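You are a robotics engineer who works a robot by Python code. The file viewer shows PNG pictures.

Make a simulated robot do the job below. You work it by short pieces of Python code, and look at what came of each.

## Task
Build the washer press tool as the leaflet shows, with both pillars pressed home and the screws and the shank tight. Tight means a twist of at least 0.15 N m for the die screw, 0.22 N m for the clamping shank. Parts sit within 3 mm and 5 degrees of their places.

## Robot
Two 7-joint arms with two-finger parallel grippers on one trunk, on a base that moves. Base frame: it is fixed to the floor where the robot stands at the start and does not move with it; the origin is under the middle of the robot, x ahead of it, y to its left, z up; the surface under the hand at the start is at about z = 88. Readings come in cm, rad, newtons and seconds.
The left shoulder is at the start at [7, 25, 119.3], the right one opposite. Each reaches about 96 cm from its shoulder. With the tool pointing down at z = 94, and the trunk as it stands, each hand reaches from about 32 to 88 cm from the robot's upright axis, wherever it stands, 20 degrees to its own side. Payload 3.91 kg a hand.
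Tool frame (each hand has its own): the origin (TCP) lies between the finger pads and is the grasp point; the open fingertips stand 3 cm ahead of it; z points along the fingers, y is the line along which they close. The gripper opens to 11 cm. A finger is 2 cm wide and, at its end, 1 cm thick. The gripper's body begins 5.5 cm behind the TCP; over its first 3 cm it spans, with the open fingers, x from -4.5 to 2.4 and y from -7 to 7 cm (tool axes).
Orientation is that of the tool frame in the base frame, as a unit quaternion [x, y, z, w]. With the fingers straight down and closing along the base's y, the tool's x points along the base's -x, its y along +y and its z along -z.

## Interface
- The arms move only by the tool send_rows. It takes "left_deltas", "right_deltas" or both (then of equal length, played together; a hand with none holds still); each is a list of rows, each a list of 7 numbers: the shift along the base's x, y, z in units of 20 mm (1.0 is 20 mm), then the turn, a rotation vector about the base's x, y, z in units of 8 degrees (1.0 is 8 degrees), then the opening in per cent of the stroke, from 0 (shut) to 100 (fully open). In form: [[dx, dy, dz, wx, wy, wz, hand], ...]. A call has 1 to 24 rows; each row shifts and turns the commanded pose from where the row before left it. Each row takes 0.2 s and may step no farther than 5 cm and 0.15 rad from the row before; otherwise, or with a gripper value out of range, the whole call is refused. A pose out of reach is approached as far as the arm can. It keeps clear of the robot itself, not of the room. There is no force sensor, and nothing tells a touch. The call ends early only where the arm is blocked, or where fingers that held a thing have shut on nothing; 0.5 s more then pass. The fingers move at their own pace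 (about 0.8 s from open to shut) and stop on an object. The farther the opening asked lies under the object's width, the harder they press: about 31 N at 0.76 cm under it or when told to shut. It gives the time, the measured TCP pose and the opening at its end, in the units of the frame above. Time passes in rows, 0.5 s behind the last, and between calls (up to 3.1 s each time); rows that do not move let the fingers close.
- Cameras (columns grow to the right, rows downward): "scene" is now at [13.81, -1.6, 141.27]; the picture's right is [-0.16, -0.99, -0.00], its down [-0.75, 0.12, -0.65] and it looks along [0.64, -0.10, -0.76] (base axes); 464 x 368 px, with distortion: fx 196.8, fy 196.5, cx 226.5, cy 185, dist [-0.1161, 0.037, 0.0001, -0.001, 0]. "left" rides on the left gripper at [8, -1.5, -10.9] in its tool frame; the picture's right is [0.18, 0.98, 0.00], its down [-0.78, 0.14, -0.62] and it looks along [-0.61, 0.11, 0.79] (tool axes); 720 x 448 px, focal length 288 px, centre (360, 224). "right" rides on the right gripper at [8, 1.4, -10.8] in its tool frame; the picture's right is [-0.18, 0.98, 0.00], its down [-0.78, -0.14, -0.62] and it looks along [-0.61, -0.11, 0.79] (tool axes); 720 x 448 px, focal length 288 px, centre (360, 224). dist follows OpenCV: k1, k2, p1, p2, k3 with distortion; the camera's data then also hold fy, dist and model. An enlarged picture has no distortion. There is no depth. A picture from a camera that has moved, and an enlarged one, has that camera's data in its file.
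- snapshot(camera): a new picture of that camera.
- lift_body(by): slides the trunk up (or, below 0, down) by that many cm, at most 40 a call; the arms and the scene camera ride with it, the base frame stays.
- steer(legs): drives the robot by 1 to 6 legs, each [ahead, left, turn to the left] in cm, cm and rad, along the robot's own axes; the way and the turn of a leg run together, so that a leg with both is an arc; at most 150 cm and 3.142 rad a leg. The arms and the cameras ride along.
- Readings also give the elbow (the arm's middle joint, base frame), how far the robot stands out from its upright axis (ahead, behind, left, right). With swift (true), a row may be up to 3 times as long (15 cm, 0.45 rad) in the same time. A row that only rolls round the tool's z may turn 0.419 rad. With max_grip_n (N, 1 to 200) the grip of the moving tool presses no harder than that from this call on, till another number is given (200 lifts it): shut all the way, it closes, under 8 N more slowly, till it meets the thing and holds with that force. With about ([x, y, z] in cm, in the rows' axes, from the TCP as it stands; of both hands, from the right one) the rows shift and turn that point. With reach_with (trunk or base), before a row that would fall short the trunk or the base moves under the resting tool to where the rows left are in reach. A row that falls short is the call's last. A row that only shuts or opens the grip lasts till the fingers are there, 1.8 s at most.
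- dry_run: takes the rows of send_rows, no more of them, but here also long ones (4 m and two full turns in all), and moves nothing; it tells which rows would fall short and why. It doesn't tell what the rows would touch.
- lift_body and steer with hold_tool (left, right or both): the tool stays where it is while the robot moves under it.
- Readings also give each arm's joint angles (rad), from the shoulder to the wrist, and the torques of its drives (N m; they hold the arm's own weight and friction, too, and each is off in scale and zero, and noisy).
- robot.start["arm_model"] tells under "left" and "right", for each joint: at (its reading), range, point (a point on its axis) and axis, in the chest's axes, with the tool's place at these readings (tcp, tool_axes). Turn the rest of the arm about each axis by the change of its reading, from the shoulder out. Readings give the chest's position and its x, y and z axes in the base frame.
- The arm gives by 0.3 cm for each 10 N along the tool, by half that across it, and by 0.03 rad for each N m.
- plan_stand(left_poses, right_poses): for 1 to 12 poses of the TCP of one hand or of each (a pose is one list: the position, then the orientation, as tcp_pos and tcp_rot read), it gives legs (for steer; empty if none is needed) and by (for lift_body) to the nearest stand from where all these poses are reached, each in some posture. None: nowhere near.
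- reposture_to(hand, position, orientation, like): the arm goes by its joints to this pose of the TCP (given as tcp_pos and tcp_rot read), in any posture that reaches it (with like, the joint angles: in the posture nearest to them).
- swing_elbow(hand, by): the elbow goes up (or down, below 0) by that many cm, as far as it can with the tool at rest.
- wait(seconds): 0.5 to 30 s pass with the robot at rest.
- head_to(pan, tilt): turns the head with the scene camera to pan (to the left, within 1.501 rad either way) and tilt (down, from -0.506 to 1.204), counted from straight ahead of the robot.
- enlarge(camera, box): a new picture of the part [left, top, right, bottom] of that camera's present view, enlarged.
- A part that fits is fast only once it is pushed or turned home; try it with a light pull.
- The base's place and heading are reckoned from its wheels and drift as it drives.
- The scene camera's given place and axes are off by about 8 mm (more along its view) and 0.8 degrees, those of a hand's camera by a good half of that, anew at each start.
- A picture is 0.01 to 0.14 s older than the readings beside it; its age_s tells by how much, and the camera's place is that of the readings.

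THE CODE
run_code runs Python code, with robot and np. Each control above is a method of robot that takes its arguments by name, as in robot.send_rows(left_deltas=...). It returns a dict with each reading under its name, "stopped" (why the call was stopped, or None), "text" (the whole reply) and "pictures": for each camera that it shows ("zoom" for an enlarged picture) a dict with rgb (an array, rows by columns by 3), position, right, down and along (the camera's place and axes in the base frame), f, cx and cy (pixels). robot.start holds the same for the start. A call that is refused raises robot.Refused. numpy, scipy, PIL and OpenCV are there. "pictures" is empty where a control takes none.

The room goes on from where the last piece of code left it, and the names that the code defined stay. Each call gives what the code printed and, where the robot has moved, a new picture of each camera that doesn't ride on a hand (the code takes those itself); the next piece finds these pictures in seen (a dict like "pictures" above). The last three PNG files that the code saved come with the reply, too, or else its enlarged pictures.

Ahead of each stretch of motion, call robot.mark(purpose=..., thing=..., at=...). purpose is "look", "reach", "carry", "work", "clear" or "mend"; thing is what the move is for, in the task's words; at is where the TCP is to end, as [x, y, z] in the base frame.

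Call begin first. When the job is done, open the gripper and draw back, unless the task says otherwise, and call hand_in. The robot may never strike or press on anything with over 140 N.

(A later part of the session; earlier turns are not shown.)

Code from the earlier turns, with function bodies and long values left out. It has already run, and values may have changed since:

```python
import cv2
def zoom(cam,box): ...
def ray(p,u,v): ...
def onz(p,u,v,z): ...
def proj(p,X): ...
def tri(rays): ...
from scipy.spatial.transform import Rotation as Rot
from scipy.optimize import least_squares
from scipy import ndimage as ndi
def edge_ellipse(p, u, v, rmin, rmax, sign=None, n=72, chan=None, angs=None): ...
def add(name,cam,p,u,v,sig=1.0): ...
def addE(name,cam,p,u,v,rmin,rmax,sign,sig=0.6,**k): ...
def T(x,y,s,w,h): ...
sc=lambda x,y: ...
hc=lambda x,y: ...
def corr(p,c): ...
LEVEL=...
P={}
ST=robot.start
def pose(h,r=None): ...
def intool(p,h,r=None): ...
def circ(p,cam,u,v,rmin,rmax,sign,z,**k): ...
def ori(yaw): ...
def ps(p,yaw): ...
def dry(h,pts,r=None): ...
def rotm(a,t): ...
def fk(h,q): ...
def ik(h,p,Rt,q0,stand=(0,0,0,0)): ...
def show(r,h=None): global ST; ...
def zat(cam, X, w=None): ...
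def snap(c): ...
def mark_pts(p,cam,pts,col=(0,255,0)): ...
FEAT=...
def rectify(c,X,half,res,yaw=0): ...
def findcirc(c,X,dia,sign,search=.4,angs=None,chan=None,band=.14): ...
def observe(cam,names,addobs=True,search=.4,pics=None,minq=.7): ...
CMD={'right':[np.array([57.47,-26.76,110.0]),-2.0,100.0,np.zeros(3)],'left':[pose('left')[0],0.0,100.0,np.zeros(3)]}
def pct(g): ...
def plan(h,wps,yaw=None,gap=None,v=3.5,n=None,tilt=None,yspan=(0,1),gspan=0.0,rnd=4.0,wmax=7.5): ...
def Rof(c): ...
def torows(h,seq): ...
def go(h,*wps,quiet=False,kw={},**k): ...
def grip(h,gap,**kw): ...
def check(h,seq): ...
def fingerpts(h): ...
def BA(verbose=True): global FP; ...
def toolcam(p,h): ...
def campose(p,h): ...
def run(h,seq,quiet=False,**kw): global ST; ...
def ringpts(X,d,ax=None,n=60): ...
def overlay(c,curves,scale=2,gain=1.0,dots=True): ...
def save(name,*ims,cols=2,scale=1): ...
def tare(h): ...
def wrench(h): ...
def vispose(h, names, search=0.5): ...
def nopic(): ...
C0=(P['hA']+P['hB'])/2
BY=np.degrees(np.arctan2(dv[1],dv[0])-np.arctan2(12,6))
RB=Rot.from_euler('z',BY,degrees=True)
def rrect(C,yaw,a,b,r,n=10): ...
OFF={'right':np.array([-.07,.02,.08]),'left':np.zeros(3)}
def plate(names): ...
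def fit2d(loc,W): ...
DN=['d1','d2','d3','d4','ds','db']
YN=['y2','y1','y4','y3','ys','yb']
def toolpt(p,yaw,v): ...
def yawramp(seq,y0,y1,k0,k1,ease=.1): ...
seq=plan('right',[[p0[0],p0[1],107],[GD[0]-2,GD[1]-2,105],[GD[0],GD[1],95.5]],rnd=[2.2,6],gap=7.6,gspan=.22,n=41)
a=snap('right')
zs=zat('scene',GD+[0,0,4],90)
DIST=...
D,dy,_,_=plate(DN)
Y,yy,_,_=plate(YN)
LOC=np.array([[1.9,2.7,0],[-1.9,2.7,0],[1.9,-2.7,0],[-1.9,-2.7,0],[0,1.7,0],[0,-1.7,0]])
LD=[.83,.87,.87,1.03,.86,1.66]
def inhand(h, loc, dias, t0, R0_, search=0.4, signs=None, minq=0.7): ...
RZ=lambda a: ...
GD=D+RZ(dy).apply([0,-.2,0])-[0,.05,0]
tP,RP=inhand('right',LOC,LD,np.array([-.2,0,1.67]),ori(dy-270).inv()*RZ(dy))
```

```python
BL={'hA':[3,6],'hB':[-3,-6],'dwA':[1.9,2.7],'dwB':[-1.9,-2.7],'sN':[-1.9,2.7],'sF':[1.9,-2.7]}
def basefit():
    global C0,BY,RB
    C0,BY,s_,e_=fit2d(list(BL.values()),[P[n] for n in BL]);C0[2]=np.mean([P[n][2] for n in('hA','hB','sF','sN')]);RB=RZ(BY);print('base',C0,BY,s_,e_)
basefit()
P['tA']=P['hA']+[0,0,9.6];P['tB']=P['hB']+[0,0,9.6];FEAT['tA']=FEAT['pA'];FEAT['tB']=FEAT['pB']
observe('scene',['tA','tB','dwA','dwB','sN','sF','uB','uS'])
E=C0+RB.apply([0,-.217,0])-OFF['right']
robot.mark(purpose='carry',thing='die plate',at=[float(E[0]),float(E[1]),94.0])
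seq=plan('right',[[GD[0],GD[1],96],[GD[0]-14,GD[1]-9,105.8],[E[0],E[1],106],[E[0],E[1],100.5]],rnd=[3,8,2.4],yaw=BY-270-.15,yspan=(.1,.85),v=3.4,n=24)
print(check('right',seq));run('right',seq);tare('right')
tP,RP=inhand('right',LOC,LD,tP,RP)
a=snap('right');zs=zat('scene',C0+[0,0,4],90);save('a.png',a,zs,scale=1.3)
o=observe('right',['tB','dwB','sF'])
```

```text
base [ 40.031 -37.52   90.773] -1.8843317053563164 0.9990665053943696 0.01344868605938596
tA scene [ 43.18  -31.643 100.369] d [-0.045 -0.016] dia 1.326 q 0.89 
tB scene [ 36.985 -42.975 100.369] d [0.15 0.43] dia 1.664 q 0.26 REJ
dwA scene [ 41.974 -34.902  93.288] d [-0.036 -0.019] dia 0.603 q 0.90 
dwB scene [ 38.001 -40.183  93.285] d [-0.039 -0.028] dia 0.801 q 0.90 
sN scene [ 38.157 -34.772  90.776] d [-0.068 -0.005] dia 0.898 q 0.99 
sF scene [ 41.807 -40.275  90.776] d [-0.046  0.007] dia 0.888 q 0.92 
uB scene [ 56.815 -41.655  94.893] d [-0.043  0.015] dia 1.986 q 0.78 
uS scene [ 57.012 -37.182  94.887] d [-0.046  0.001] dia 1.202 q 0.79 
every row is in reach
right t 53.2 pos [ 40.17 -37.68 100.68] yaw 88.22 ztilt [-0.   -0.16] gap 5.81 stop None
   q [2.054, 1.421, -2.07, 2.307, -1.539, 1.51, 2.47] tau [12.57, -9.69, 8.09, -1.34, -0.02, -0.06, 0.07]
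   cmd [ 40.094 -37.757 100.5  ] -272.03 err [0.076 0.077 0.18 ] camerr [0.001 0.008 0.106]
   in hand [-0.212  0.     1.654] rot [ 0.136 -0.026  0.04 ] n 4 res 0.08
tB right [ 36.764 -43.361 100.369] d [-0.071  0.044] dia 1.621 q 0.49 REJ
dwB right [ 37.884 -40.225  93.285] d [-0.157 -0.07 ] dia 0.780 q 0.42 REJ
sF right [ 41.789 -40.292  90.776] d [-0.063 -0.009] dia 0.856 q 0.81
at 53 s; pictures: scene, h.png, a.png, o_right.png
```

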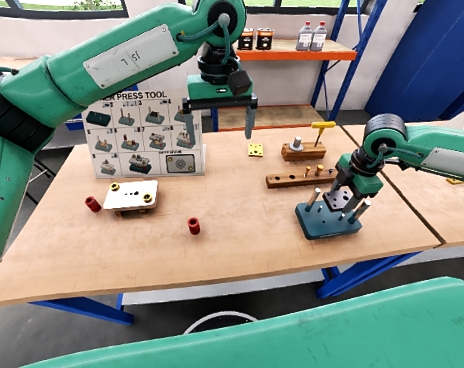

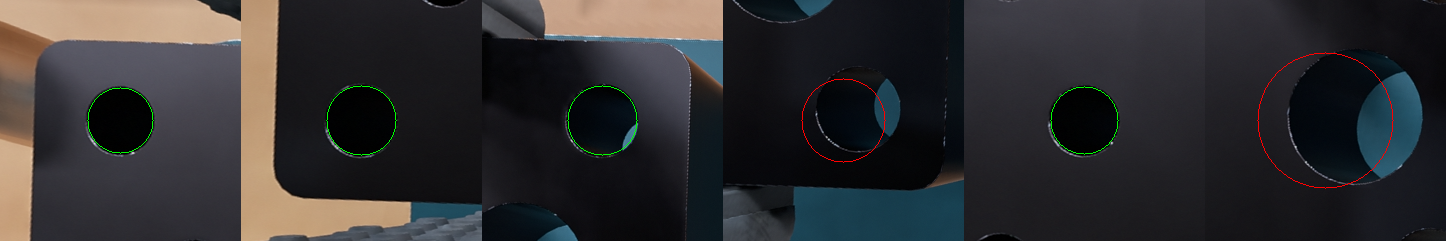

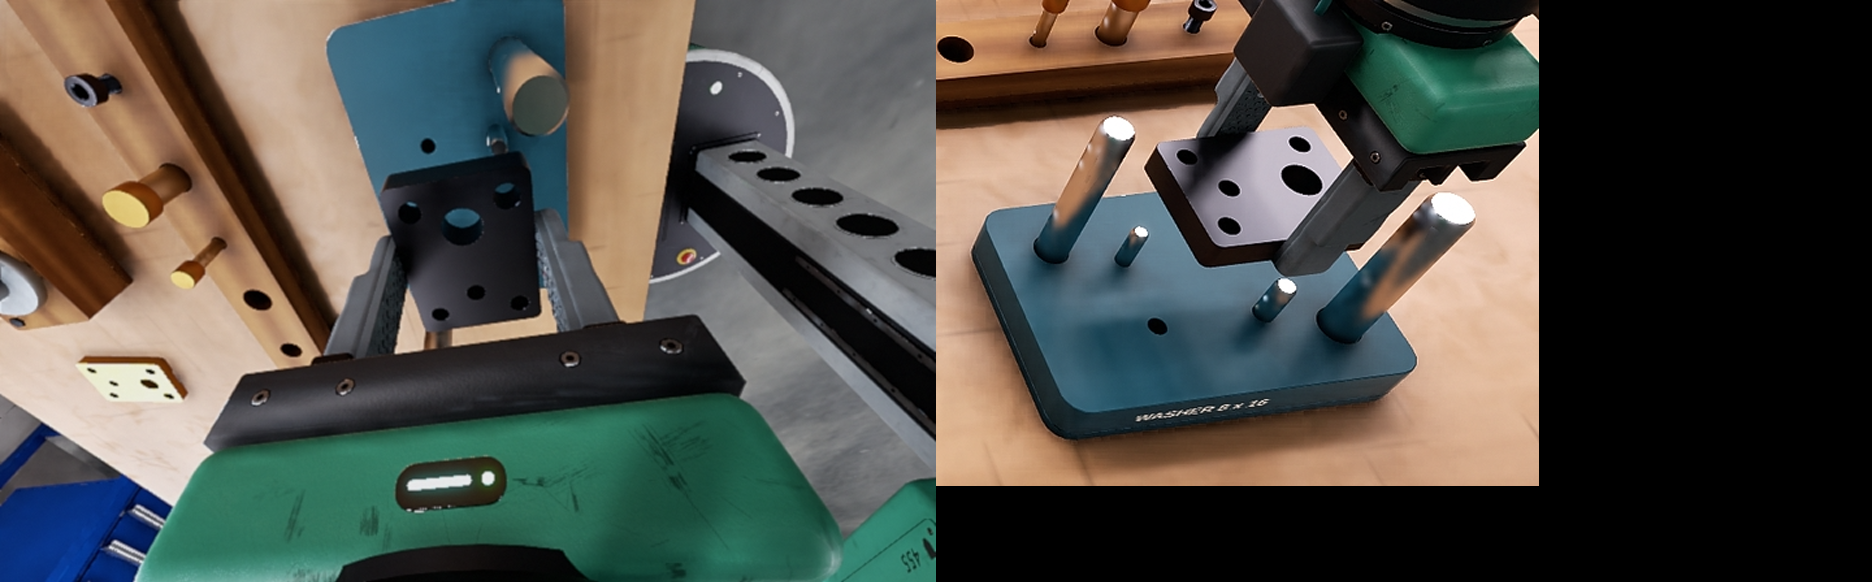

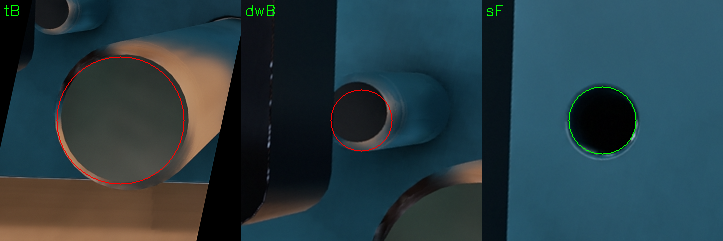

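```python
def findcirc1(c,X,dia,sign,search=.4,angs=None,band=.1):
    X=np.array(X,float);g=ndi.gaussian_filter(np.sqrt(c['rgb'].astype(float)+4),[.8,.8,0])
    an=np.linspace(0,2*np.pi,72,endpoint=False) if angs is None else np.radians(angs);E=np.stack([np.cos(an),np.sin(an),0*an],1)
    def samp(W):
        uv=proj(c,W.reshape(-1,3));return np.stack([ndi.map_coordinates(g[...,k],[uv[:,1],uv[:,0]],order=1,mode='nearest').reshape(W.shape[:-1]) for k in range(3)],-1)
    red=lambda d:np.linalg.norm(d,axis=-1) if sign==0 else d.mean(-1)*sign
    if search>0:
        s=np.arange(-search,search+1e-6,.025);O=np.stack(np.meshgrid(s,s,[0]),-1).reshape(-1,1,3)+X
        d=red(samp(O+E*(dia/2+.035))-samp(O+E*(dia/2-.035)))
        X=O[np.argmax((np.sign(d)*np.abs(d)**.35).mean(1)),0]
    rs=np.arange(max(.05,dia/2-band),dia/2+band,.004)
    d=red(np.gradient(ndi.gaussian_filter1d(samp(X+E[:,None]*rs[None,:,None]),2,axis=1),axis=1))
    W=(X+E*rs[d.argmax(1)][:,None])[:,:2]
    s=least_squares(lambda x:np.linalg.norm(W-x[:2],axis=1)-x[2],[X[0],X[1],dia/2],loss='cauchy',f_scale=.012)
    return np.r_[s.x[:2],X[2]],2*s.x[2],float((np.abs(s.fun)<.025).mean())
def findcirc(c,X,dia,sign,search=.4,angs=None,band=.1):
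    a=findcirc1(c,X,dia,sign,search,angs,band)
    if a[2]<.85 and sign!=0:
        b=findcirc1(c,X,dia,0,min(search,.25),angs,.06)
        if b[2]>a[2]+.1:return b
    return a
T_=vispose('right',['tB','dwB','sF','uB','uS','sc1'],search=.25)
o=observe('right',['tB','dwB','uB','uS','sc1'],search=.25)
t,Rr=campose(snap('right'),'right');ctr=T_+Rr.apply(tP);print('plate centre - base centre',ctr-C0,'yaw',(Rr*RP).as_euler('xyz',degrees=True),BY)
zs=zat('scene',C0+[0,0,5],60);c=corr(zs,'scene')
for l,d0 in zip(LOC,LD):
    X0=C0+RB.apply(l);X0[2]=ctr[2];X,d,q=findcirc(c,X0,d0,1);print((X-X0),round(d,2),q)
o=observe('scene',['dwA','dwB','sN','tA','tB'],addobs=False,search=.2)
```

```text
vis [ 40.148 -37.752 100.636] vis-cmd [0.053 0.005 0.136] 6 [0.006 0.006 0.009 0.003 0.002 0.011]
tB right [ 36.791 -43.414 100.369] d [-0.044 -0.009] dia 1.594 q 0.86 
dwB right [ 37.989 -40.17   93.285] d [-0.052 -0.015] dia 0.749 q 0.83 
uB right [ 56.779 -41.676  94.893] d [-0.08  -0.007] dia 1.998 q 1.00 
uS right [ 56.978 -37.196  94.887] d [-0.08  -0.013] dia 1.206 q 1.00 
sc1 right [ 56.571 -46.652  92.778] d [-0.076  0.014] dia 0.733 q 0.89 
plate centre - base centre [ 0.12  -0.024  8.208] yaw [-0.482 -0.155 -1.936] -1.8843317053563164
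[ 0.079 -0.045  0.   ] 0.84 0.9444444444444444
[ 0.085 -0.042  0.   ] 0.89 1.0
[ 0.104 -0.077  0.   ] 0.88 0.9861111111111112
[0.287 0.25  0.   ] 1.02 0.6666666666666666
[ 0.085 -0.05   0.   ] 0.87 0.9861111111111112
[ 0.102 -0.071  0.   ] 1.66 0.9722222222222222
dwA scene [ 41.959 -34.896  93.288] d [-0.051 -0.013] dia 0.593 q 0.93 
dwB scene [ 37.996 -40.147  93.285] d [-0.045  0.008] dia 0.810 q 0.97 
sN scene [ 38.169 -34.761  90.776] d [-0.056  0.006] dia 0.875 q 0.93 
tA scene [ 43.177 -31.621 100.369] d [-0.047  0.006] dia 1.346 q 0.92 
tB scene [ 36.818 -43.455 100.369] d [-0.017 -0.049] dia 1.624 q 0.78
at 53 s; pictures: o_right.png, o_scene.png
```

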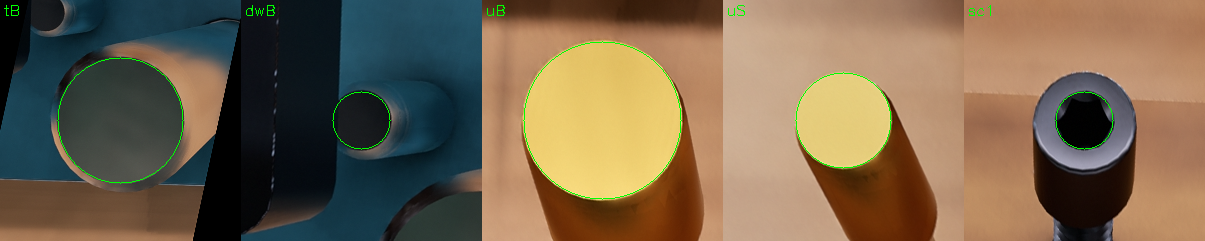

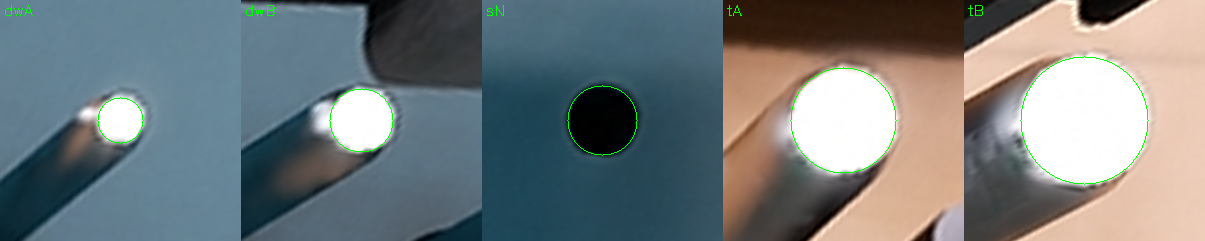

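```python
E=CMD['right'][0]+[-.13,.035,0]
go('right',[E[0],E[1],98.5],[E[0],E[1],95.7],n=7,rnd=.8)
F=wrench('right');T_=vispose('right',['tB','uB','uS','sc1'],search=.3)
tP,RP=inhand('right',LOC,LD,tP,RP,search=.15)
zs=zat('scene',C0+[0,0,4],80);save('a.png',snap('right'),zs,scale=1.3)
```

```text
right t 55.0 pos [ 39.9  -37.68  95.82] yaw 88.22 ztilt [ 0.16 -0.16] gap 5.81 stop None
   q [1.948, 1.415, -2.114, 2.306, -1.651, 1.407, 2.484] tau [11.49, -7.85, 7.22, 0.08, 0.23, 0.08, 0.12]
   cmd [ 39.964 -37.722  95.7  ] -272.03 err [-0.064  0.042  0.12 ] camerr [0.045 0.017 0.192]
   load on hand [ 6.92  2.02  1.02 -0.43  1.03  0.04]
   vis [ 39.989 -37.718  95.848] vis-cmd [0.025 0.003 0.148] 3 [0.002 0.001 0.001]
   in hand [-0.218 -0.001  1.665] rot [-0.012 -0.065 -0.033] n 6 res 0.23
at 55 s; pictures: scene, h.png, a.png
```

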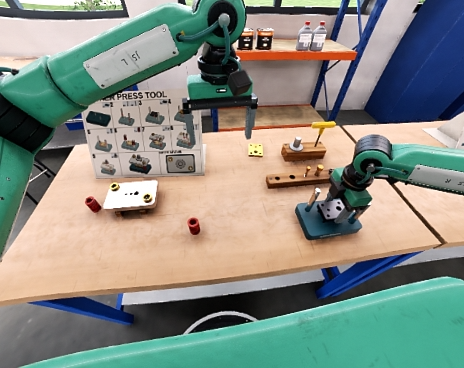

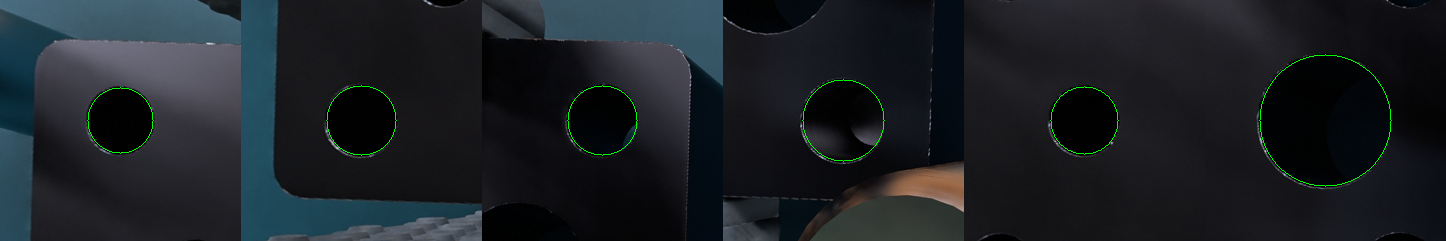

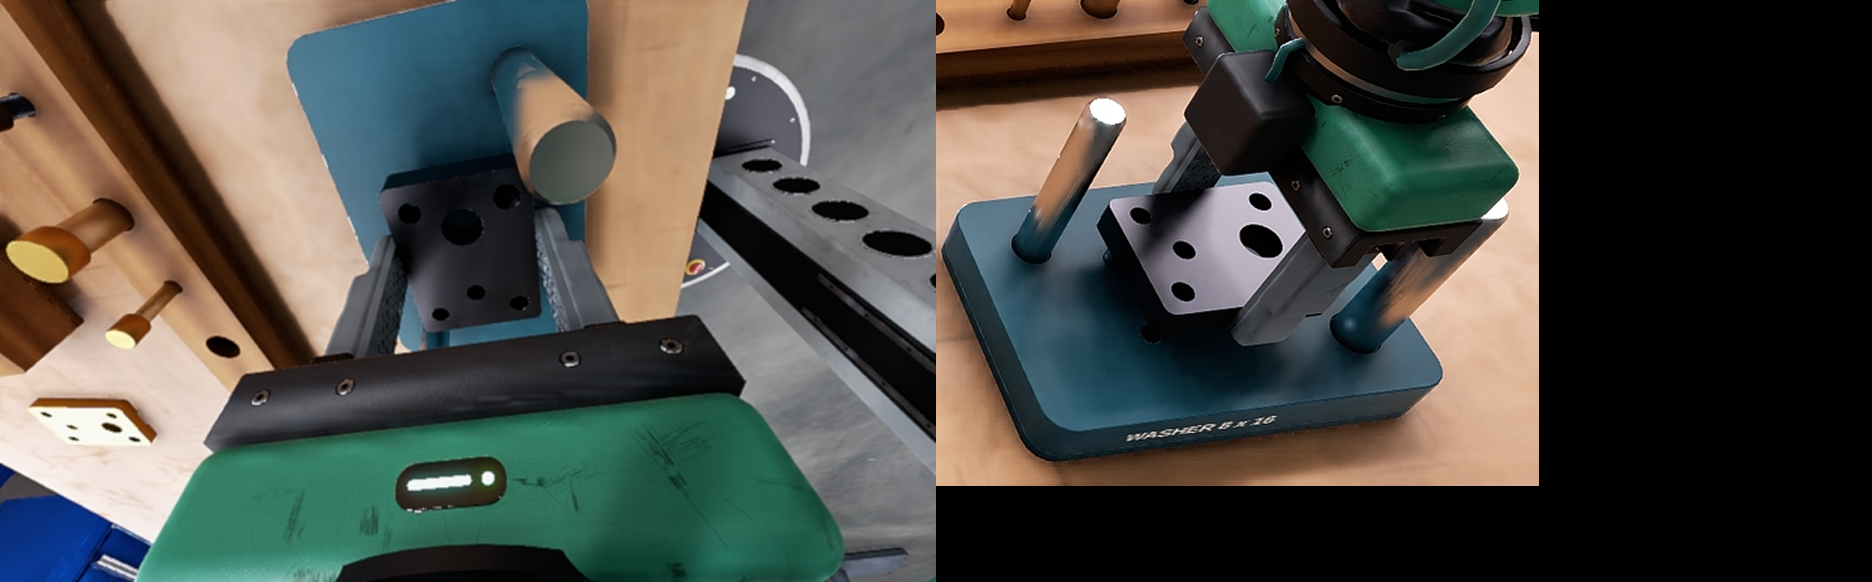

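```python
go('right',[E[0]+.03,E[1],93.72],n=5)
F=wrench('right');T_=vispose('right',['tB','uB','uS','dwA','dwB'],search=.3)
tP,RP=inhand('right',LOC,LD,tP,RP,search=.15)
t,Rr=campose(snap('right'),'right');print(T_+Rr.apply(tP)-C0)
```

```text
right t 56.1 pos [ 39.89 -37.66  93.92] yaw 88.22 ztilt [0.08 0.08] gap 5.81 stop None
   q [1.904, 1.405, -2.129, 2.293, -1.684, 1.363, 2.487] tau [10.44, -7.39, 6.61, 0.34, 0.08, -0.1, 0.09]
   cmd [ 39.994 -37.722  93.72 ] -272.03 err [-0.104  0.062  0.2  ] camerr [0.01  0.015 0.323]
   load on hand [ 8.24  2.21  3.5  -0.51  1.5   0.02]
   vis [ 40.011 -37.699  94.009] vis-cmd [0.017 0.023 0.289] 4 [0.023 0.03  0.009 0.006]
   in hand [-0.218 -0.001  1.667] rot [ 0.037 -0.165  0.01 ] n 5 res 0.18
[-0.014  0.043  1.57 ]
at 56 s; pictures: scene, h.png
```

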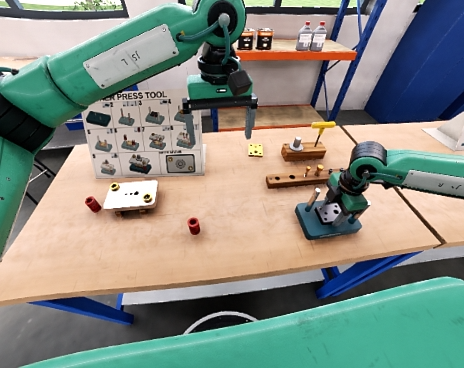

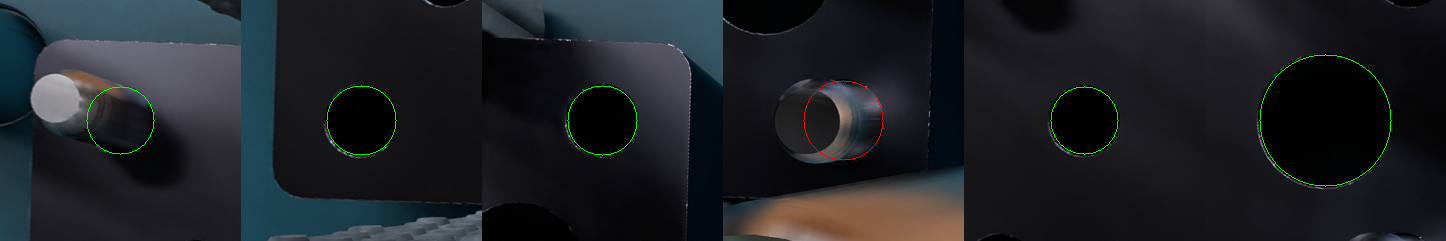

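```python
def release(h,gap,dz=0,n=2):
    c=CMD[h];return run(h,[[c[0]+[0,0,dz],c[1],pct(gap),c[3]] for _ in range(n)],quiet=True)
def L(v): return [round(float(x),2) for x in v]
p0=CMD['right'][0].copy()
robot.mark(purpose='clear',thing='die plate',at=L([p0[0],p0[1],105]))
release('right',7.4,.1)
GY=Y-[0,.05,0];GY[2]=91.06
robot.mark(purpose='reach',thing='stripper plate',at=L(GY))
seq=plan('right',[[p0[0],p0[1],106],[GY[0]-8,GY[1]-3,104],[GY[0],GY[1],98],[GY[0],GY[1],94.5]],rnd=[2.5,6,2.5],yaw=yy-90-.15,yspan=(.22,.93),v=3.5,n=22)
print(check('right',seq));run('right',seq)
o=observe('right',YN,search=.4);T_=vispose('right',YN)
```

```text
every row is in reach
right t 61.4 pos [ 76.6  -24.1   94.48] yaw 165.75 ztilt [0.03 0.23] gap 7.38 stop None
   q [1.63, 0.456, -1.869, 1.018, -1.381, 1.363, 0.784] tau [28.62, -1.83, 6.35, -2.27, -0.13, -0.16, 0.17]
   cmd [ 76.613 -24.155  94.5  ] -194.25 err [-0.013  0.055 -0.02 ] camerr [-0.105 -0.047  0.116]
y2 right [ 78.674 -26.67   88.933] d [-0.094 -0.066] dia 0.844 q 0.97 
y1 right [ 79.598 -22.975  88.932] d [-0.099 -0.055] dia 0.896 q 1.00 
y4 right [ 73.427 -25.356  88.932] d [-0.106 -0.067] dia 0.889 q 1.00 
y3 right [ 74.354 -21.662  88.937] d [-0.1   -0.057] dia 1.039 q 1.00 
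ys right [ 78.163 -24.577  88.933] d [-0.102 -0.057] dia 0.871 q 0.99 
yb right [ 74.86  -23.751  88.932] d [-0.101 -0.062] dia 1.668 q 0.97 
   vis [ 76.596 -24.135  94.59 ] vis-cmd [-0.016  0.019  0.09 ] 6 [0.003 0.005 0.005 0.003 0.005 0.003]
at 61 s; pictures: scene, o_right.png
```

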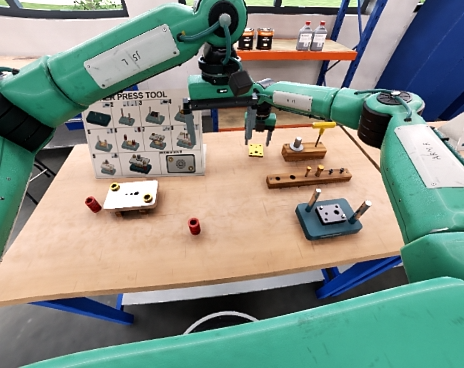

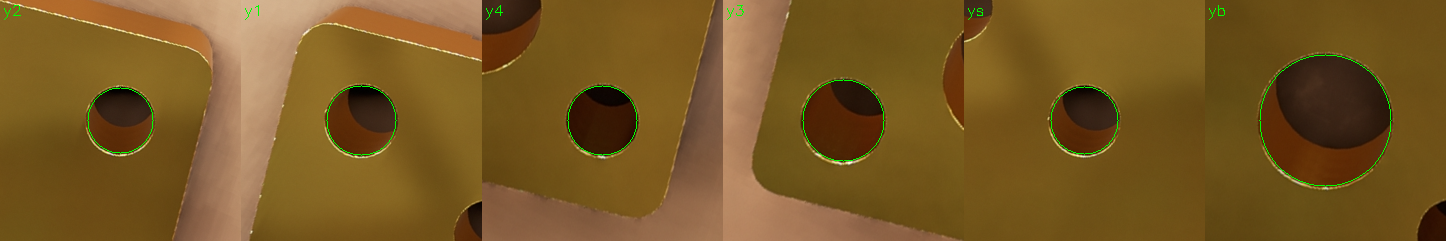

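```python
GY=Y+[.015,-.02,0];GY[2]=91.06
go('right',GY,n=4,quiet=True)
grip('right',0)
tP,RP=inhand('right',LOC,LD,np.array([0,0,2.22]),ori(yy-90).inv()*RZ(yy))
assert 5.5<ST['right_finger_gap']<6.0 and abs(tP[2]-2.22)<.2
E=C0-ori(BY-90).apply([tP[0],tP[1],0])-[0.02,.01,0]
robot.mark(purpose='carry',thing='stripper plate',at=L([E[0],E[1],95.6]))
seq=plan('right',[[GY[0],GY[1],98],[GY[0]-14,GY[1]-5,105.8],[E[0],E[1],106],[E[0],E[1],99.5]],rnd=[3.4,7,2.4],yaw=BY-90-.15,yspan=(.08,.85),n=24)
print(check('right',seq));run('right',seq);tare('right')
tP,RP=inhand('right',LOC,LD,tP,RP,search=.15)
a=snap('right');zs=zat('scene',C0+[0,0,4],90);save('a.png',a,zs,scale=1.3)
o=observe('right',['tA','dwA','uB','uS','sc1'],search=.25)
T_=vispose('right',['tA','dwA','uB','uS','sc1'],search=.25)
t,Rr=campose(snap('right'),'right');ctr=T_+Rr.apply(tP);print('plate centre - base centre',ctr-C0,'yaw',(Rr*RP).as_euler('xyz',degrees=True),BY)
```

```text
right t 63.6 pos [ 76.55 -24.03  91.21] yaw 165.75 ztilt [0.03 0.23] gap 5.78 stop None
   q [1.581, 0.443, -1.874, 0.991, -1.396, 1.321, 0.775] tau [27.82, -2.43, 6.38, -2.79, -0.15, 0.1, 0.17]
   cmd [ 76.628 -24.125  91.06 ] -194.25 err [-0.078  0.095  0.15 ] camerr [-0.083  0.017  0.159]
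   in hand [-0.027 -0.004  2.238] rot [-0.236  0.066 -0.175] n 6 res 0.14
every row is in reach
right t 69.5 pos [ 40.02 -37.38  99.52] yaw -92.11 ztilt [0.   0.16] gap 5.78 stop None
   q [1.803, 1.431, -1.834, 2.313, -1.571, 1.522, -0.658] tau [11.56, -5.11, 7.9, -1.0, -0.08, -0.07, 0.09]
   cmd [ 40.016 -37.503  99.5  ] -92.03 err [0.004 0.123 0.02 ] camerr [0.093 0.069 0.249]
   in hand [-0.029 -0.002  2.234] rot [ 0.039  0.013 -0.018] n 6 res 0.18
tA right [ 43.294 -31.701 100.369] d [ 0.069 -0.074] dia 1.318 q 1.00 
dwA right [ 42.169 -34.568  93.288] d [0.158 0.314] dia 0.522 q 0.65 REJ
uB right [ 57.033 -41.778  94.893] d [ 0.174 -0.109] dia 2.016 q 1.00 
uS right [ 57.236 -37.262  94.887] d [ 0.178 -0.079] dia 1.214 q 1.00 
sc1 right [ 56.808 -46.79   92.778] d [ 0.161 -0.124] dia 0.726 q 0.90 
   vis [ 40.042 -37.409  99.635] vis-cmd [0.026 0.094 0.135] 4 [0.022 0.006 0.006 0.01 ]
plate centre - base centre [0.005 0.085 6.628] yaw [ 0.169 -0.127 -1.954] -1.8843317053563164
at 70 s; pictures: scene, h.png, a.png, o_right.png
```

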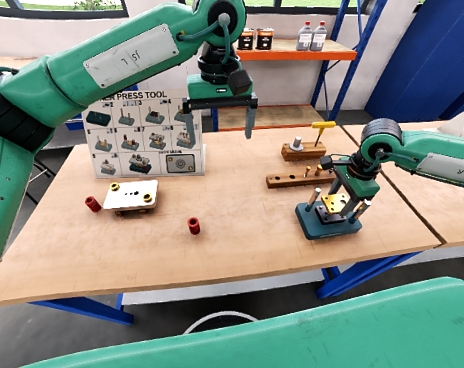

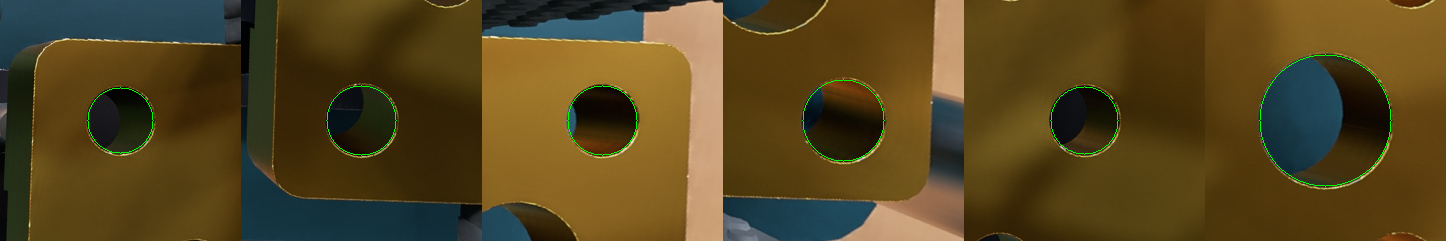

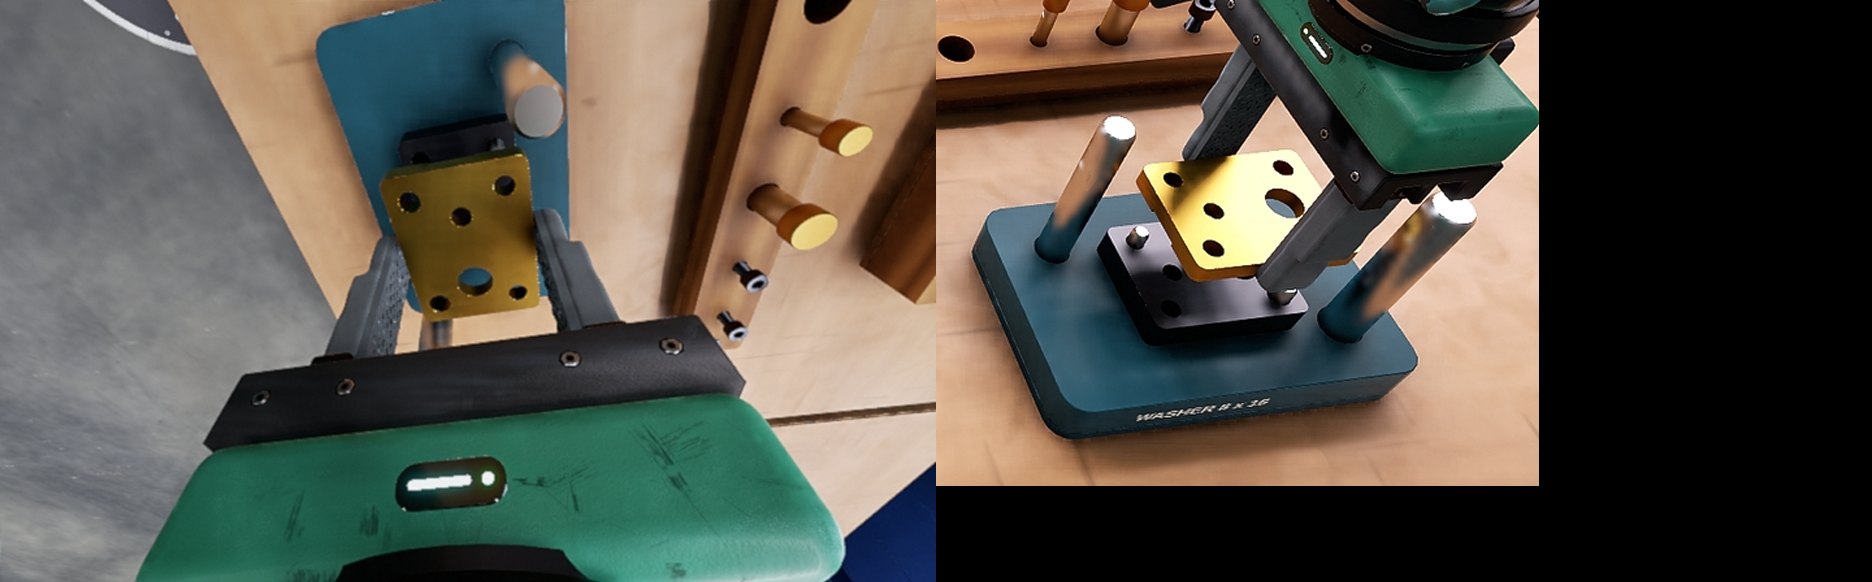

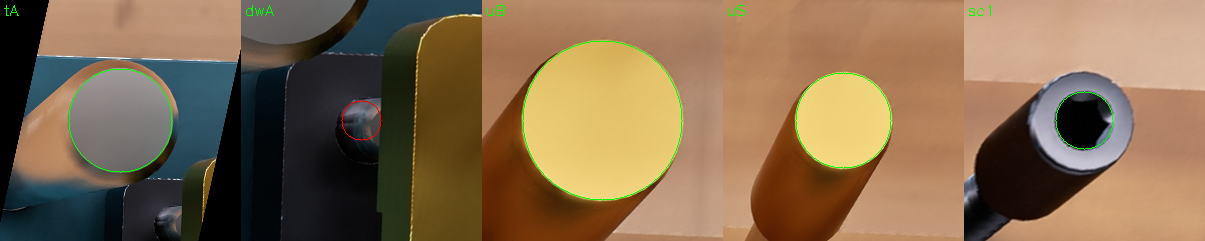

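```python
zs=zat('scene',C0+[0,0,5],60);c=corr(zs,'scene');ds=[]
for l,d0 in zip(LOC,LD):
    X0=C0+RB.apply(l);X0[2]=ctr[2];X,d,q=findcirc(c,X0,d0,1,search=.25)
    if q>.8:ds.append(X-X0)
o=observe('scene',['dwA','tA'],addobs=False,search=.2)
ds=np.median(ds,0)-np.mean([o[n]-P[n] for n in o],0);print(ds)
dv=((ctr-C0)+ds)/2
assert np.abs(ds[:2]-(ctr-C0)[:2]).max()<.1
E=CMD['right'][0]-[dv[0],dv[1],0]
go('right',[E[0],E[1],98],[E[0],E[1],95.3],n=8,rnd=.7)
F=wrench('right');T_=vispose('right',['tA','uB','uS','sc1','dwA','dwB'],search=.25)
tP,RP=inhand('right',LOC,LD,tP,RP,search=.15)
t,Rr=campose(snap('right'),'right');print(T_+Rr.apply(tP)-C0)
```

```text
dwA scene [ 41.964 -34.903  93.288] d [-0.046 -0.02 ] dia 0.582 q 0.71 
tA scene [ 43.192 -31.656 100.369] d [-0.032 -0.029] dia 1.337 q 0.82 
[0.02  0.103 0.   ]
right t 71.3 pos [ 39.97 -37.48  95.53] yaw -92.11 ztilt [-0.32  0.01] gap 5.78 stop None
   q [1.777, 1.421, -1.941, 2.3, -1.658, 1.426, -0.654] tau [10.97, -5.16, 6.58, 0.34, -0.39, -0.24, 0.18]
   cmd [ 40.004 -37.597  95.3  ] -92.03 err [-0.034  0.117  0.23 ] camerr [0.011 0.02  0.407]
   load on hand [ 3.25 -2.18  4.03  0.49  0.97  0.09]
   vis [ 40.018 -37.488  95.586] vis-cmd [0.014 0.11  0.286] 5 [0.006 0.004 0.001 0.004 0.006]
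   in hand [-0.03  -0.003  2.238] rot [-0.054 -0.158 -0.002] n 6 res 0.16
[-0.023  0.007  2.575]
at 71 s; pictures: scene, o_scene.png, h.png
```

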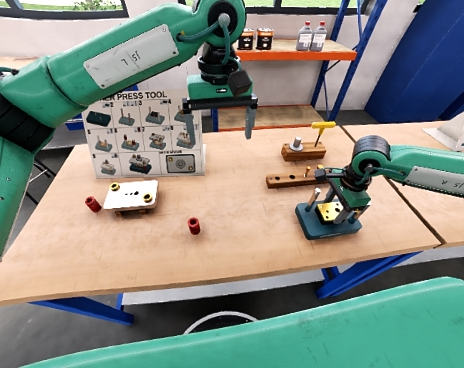

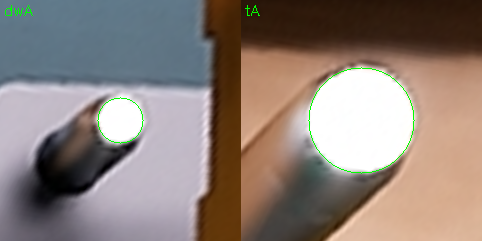

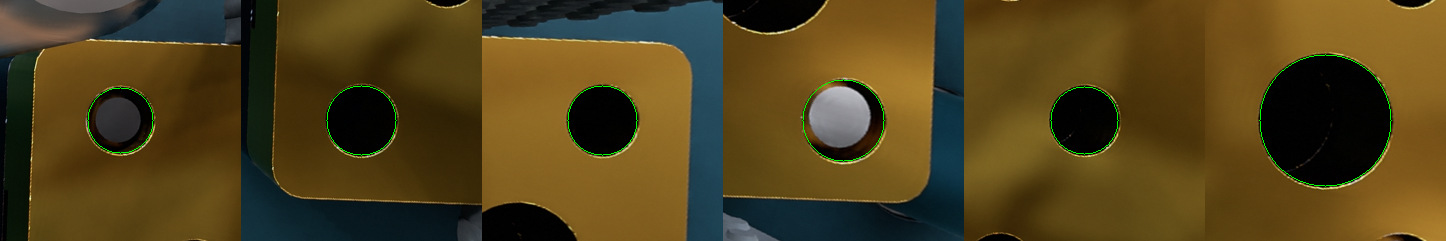

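```python
BA(False);basefit()
p0=CMD['right'][0].copy()
robot.mark(purpose='clear',thing='stripper plate',at=L([p0[0],p0[1],105]))
release('right',7.2,.1)
GS=P['sc1']-[.0,.04,0];GS[2]=P['sc1'][2]+2.35-.09
robot.mark(purpose='reach',thing='first die screw',at=L(GS))
seq=plan('right',[[p0[0],p0[1],101],[p0[0]+9,p0[1]-1.5,102],[GS[0],GS[1],101],[GS[0],GS[1],97.2]],rnd=[2.5,4,2],yaw=-2,yspan=(.33,.97),gap=2.8,gspan=.3,n=21)
print(max(abs(r[5]) for r in torows('right',seq))*8)
yawramp(seq,CMD['right'][1],-2,8,21,.1)
print(check('right',seq));run('right',seq)
o=observe('right',['sc1','sc2','uB','uS'],search=.25);T_=vispose('right',['sc1','sc2','uB','uS'],search=.25);print(P['sc1'])
a=snap('right');zk1=zat('right',[70.8,-47.6,94],160);save('a.png',a,zk1,scale=1.3)
```

```text
cost 31.966227160740015 444 2.7305496728017653 FP [0.976 0.071 3.002]
scene [-0.007  0.079  0.617] [0.632 0.066 0.175] [0.093 0.101 0.088] [0.101 0.09  0.087]
left [-0.142 -0.276 -0.428] [-0.377 -0.233 -0.235] [0.034 0.045 0.063] [0.11  0.104 0.076]
right [-0.101  0.014 -1.201] [-0.55   0.353  0.273] [0.021 0.037 0.06 ] [0.062 0.061 0.059]
base [ 40.021 -37.526  90.792] -1.8854876023346965 0.9990190636755917 0.011615327756662295
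8.925231145262872
every row is in reach
right t 76.5 pos [ 56.63 -46.65  97.3 ] yaw -2.18 ztilt [-0.23  0.12] gap 2.84 stop None
   q [1.765, 1.206, -1.887, 1.702, -1.52, 1.429, -2.621] tau [17.06, -5.48, 8.26, -1.1, -0.12, -0.09, 0.17]
   cmd [ 56.629 -46.701  97.2  ] -2.0 err [0.001 0.051 0.1  ] camerr [0.013 0.139 0.143]
sc1 right [ 56.592 -46.579  92.814] d [-0.037  0.082] dia 0.738 q 1.00 
sc2 right [ 56.393 -51.067  92.809] d [-0.045  0.095] dia 0.737 q 0.86 
uB right [ 56.82  -41.593  94.92 ] d [-0.027  0.082] dia 2.002 q 1.00 
uS right [ 57.027 -37.112  94.914] d [-0.021  0.076] dia 1.206 q 1.00 
   vis [ 56.666 -46.646  97.357] vis-cmd [0.037 0.055 0.157] 4 [0.006 0.012 0.005 0.011]
[ 56.629 -46.661  92.814]
at 76 s; pictures: scene, o_right.png, a.png
```

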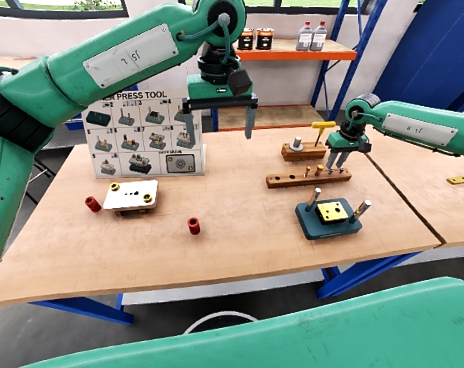

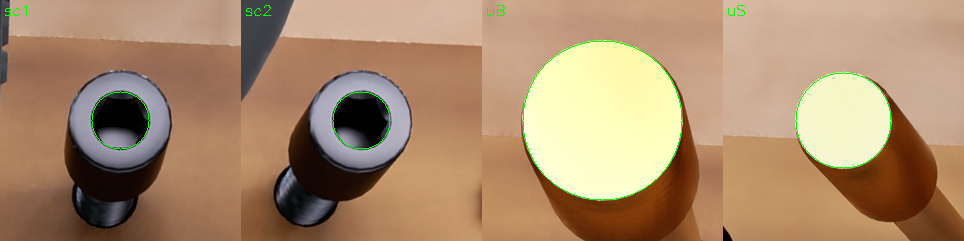

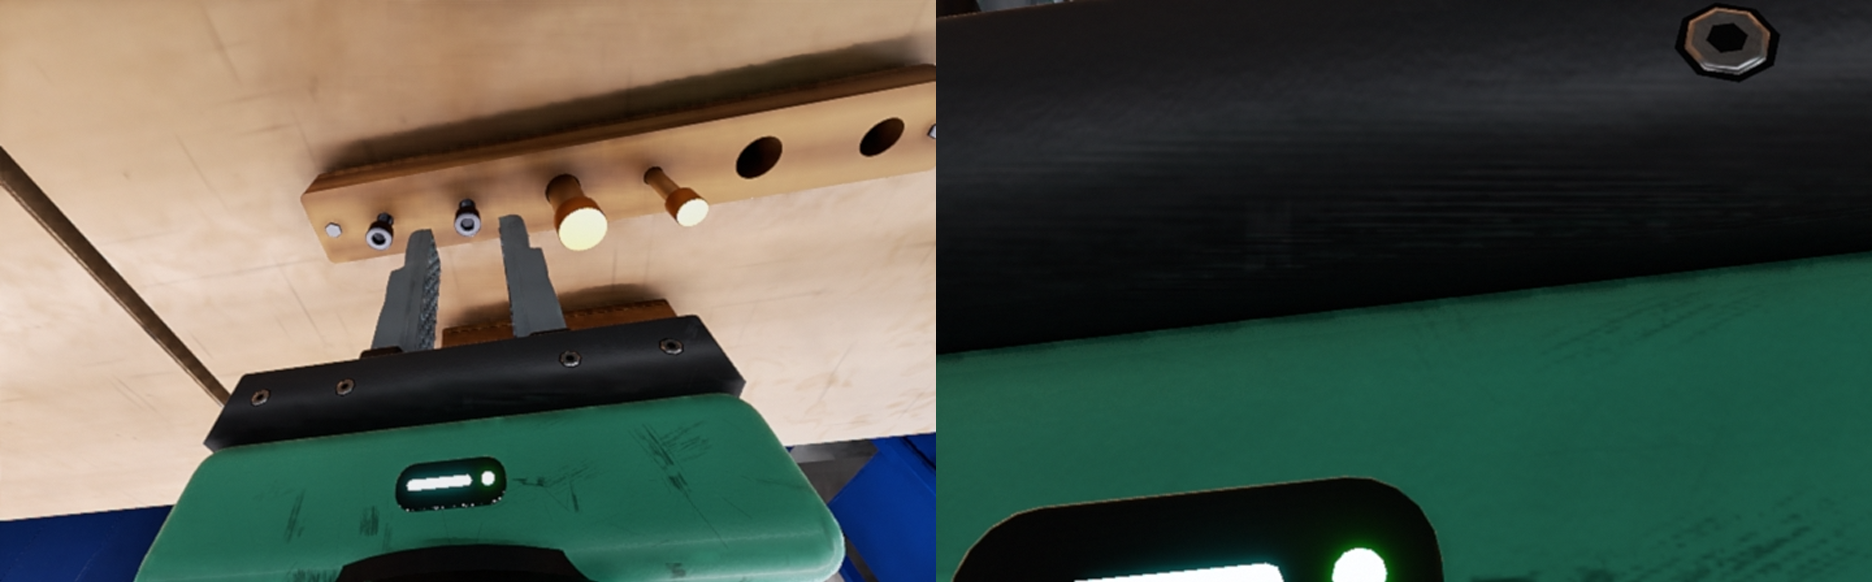

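```python
GS=np.array([56.565,-46.715,95.0])
go('right',GS,n=3,quiet=True)
grip('right',0)
def headpos(h='right',zt=2.35,dia=.735,sign=1,search=.3,angs=None):
    t,Rr=campose(snap(h),h);X0=t+Rr.apply([0,0,zt]);p=zat(h,X0+[0,0,-1]);c=corr(p,h);X,d,q=findcirc(c,X0,dia,sign,search=search,angs=angs);x=Rr.inv().apply(X-t);print('   head in tool',x,round(d,3),q);return x,d,p
hx,_,p1=headpos()
assert 1.0<ST['right_finger_gap']<1.4
ZS=C0[2]+2.58
for n,l,d0 in zip(['q1','qN','qF','q4','qs','qb'],LOC,LD): P[n]=C0+RB.apply(l)+[0,0,2.58];FEAT[n]=(d0+.01,1)
LEVEL.append(['q1','qN','qF','q4','qs','qb'])
o=observe('scene',['qN','qF','qs','qb','tA','tB'],search=.2)
E=P['qN']-[0,.05,0]
robot.mark(purpose='carry',thing='first die screw',at=L([E[0],E[1],97.3]))
seq=plan('right',[[GS[0],GS[1],103],[47,-40.5,103],[E[0],E[1],103],[E[0],E[1],101.3]],rnd=[3,3,1.2],yaw=36,yspan=(.2,.95),v=2.8)
print(check('right',seq));run('right',seq);tare('right')
o=observe('right',['qN','qF','qs','qb','tA','tB'],search=.25)
hx,_,p2=headpos()
z=zat('right',P['qN']+[0,0,1]);zs=zat('scene',P['qN']+[0,0,2],45)
save('a.png',p1,p2,z,cv2.resize(zs['rgb'],None,fx=1.2,fy=1.2),scale=1.3)
```

```text
right t 78.0 pos [ 56.69 -46.66  95.04] yaw -1.83 ztilt [-0.34  0.12] gap 1.22 stop None
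   q [1.724, 1.201, -1.894, 1.698, -1.536, 1.388, -2.627] tau [17.83, -4.83, 8.15, -1.12, -0.08, -0.05, 0.14]
   cmd [ 56.565 -46.715  95.   ] -2.0 err [0.125 0.055 0.04 ] camerr [-0.015 -0.016  0.059]
   head in tool [-0.071 -0.001  2.35 ] 0.734 1.0
qN scene [ 38.18  -34.757  93.372] d [-0.031  0.008] dia 0.867 q 0.94 
qF scene [ 41.783 -40.298  93.372] d [-0.047 -0.011] dia 0.849 q 0.88 
qs scene [ 40.046 -35.83   93.372] d [-0.031 -0.002] dia 0.846 q 0.97 
qb scene [ 39.931 -39.215  93.372] d [-0.034  0.01 ] dia 1.638 q 0.94 
tA scene [ 43.201 -31.656 100.369] d [-0.015  0.011] dia 1.339 q 0.96 
tB scene [ 36.824 -43.445 100.369] d [-0.011 -0.039] dia 1.631 q 0.72 
every row is in reach
right t 81.4 pos [ 38.13 -34.65 101.43] yaw 36.11 ztilt [0. 0.] gap 1.22 stop None
   q [1.852, 1.398, -1.829, 2.386, -1.531, 1.55, -2.791] tau [10.95, -5.91, 6.33, -0.89, -0.15, -0.05, 0.14]
   cmd [ 38.211 -34.815 101.3  ] 36.0 err [-0.081  0.165  0.13 ] camerr [-0.04   0.184  0.051]
qN right [ 38.118 -34.699  93.372] d [-0.092  0.066] dia 0.887 q 1.00 
qF right [ 41.732 -40.208  93.372] d [-0.098  0.08 ] dia 0.887 q 1.00 
qs right [ 39.98  -35.757  93.372] d [-0.096  0.07 ] dia 0.866 q 1.00 
qb right [ 39.87  -39.147  93.372] d [-0.095  0.079] dia 1.663 q 1.00 
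tA right [ 43.264 -31.44  100.369] d [0.049 0.227] dia 1.344 q 0.60 REJ
tB right [ 36.753 -43.336 100.369] d [-0.082  0.07 ] dia 1.604 q 1.00 
   head in tool [-0.067 -0.001  2.35 ] 0.738 0.9583333333333334
at 81 s; pictures: scene, o_scene.png, o_right.png, a.png
```

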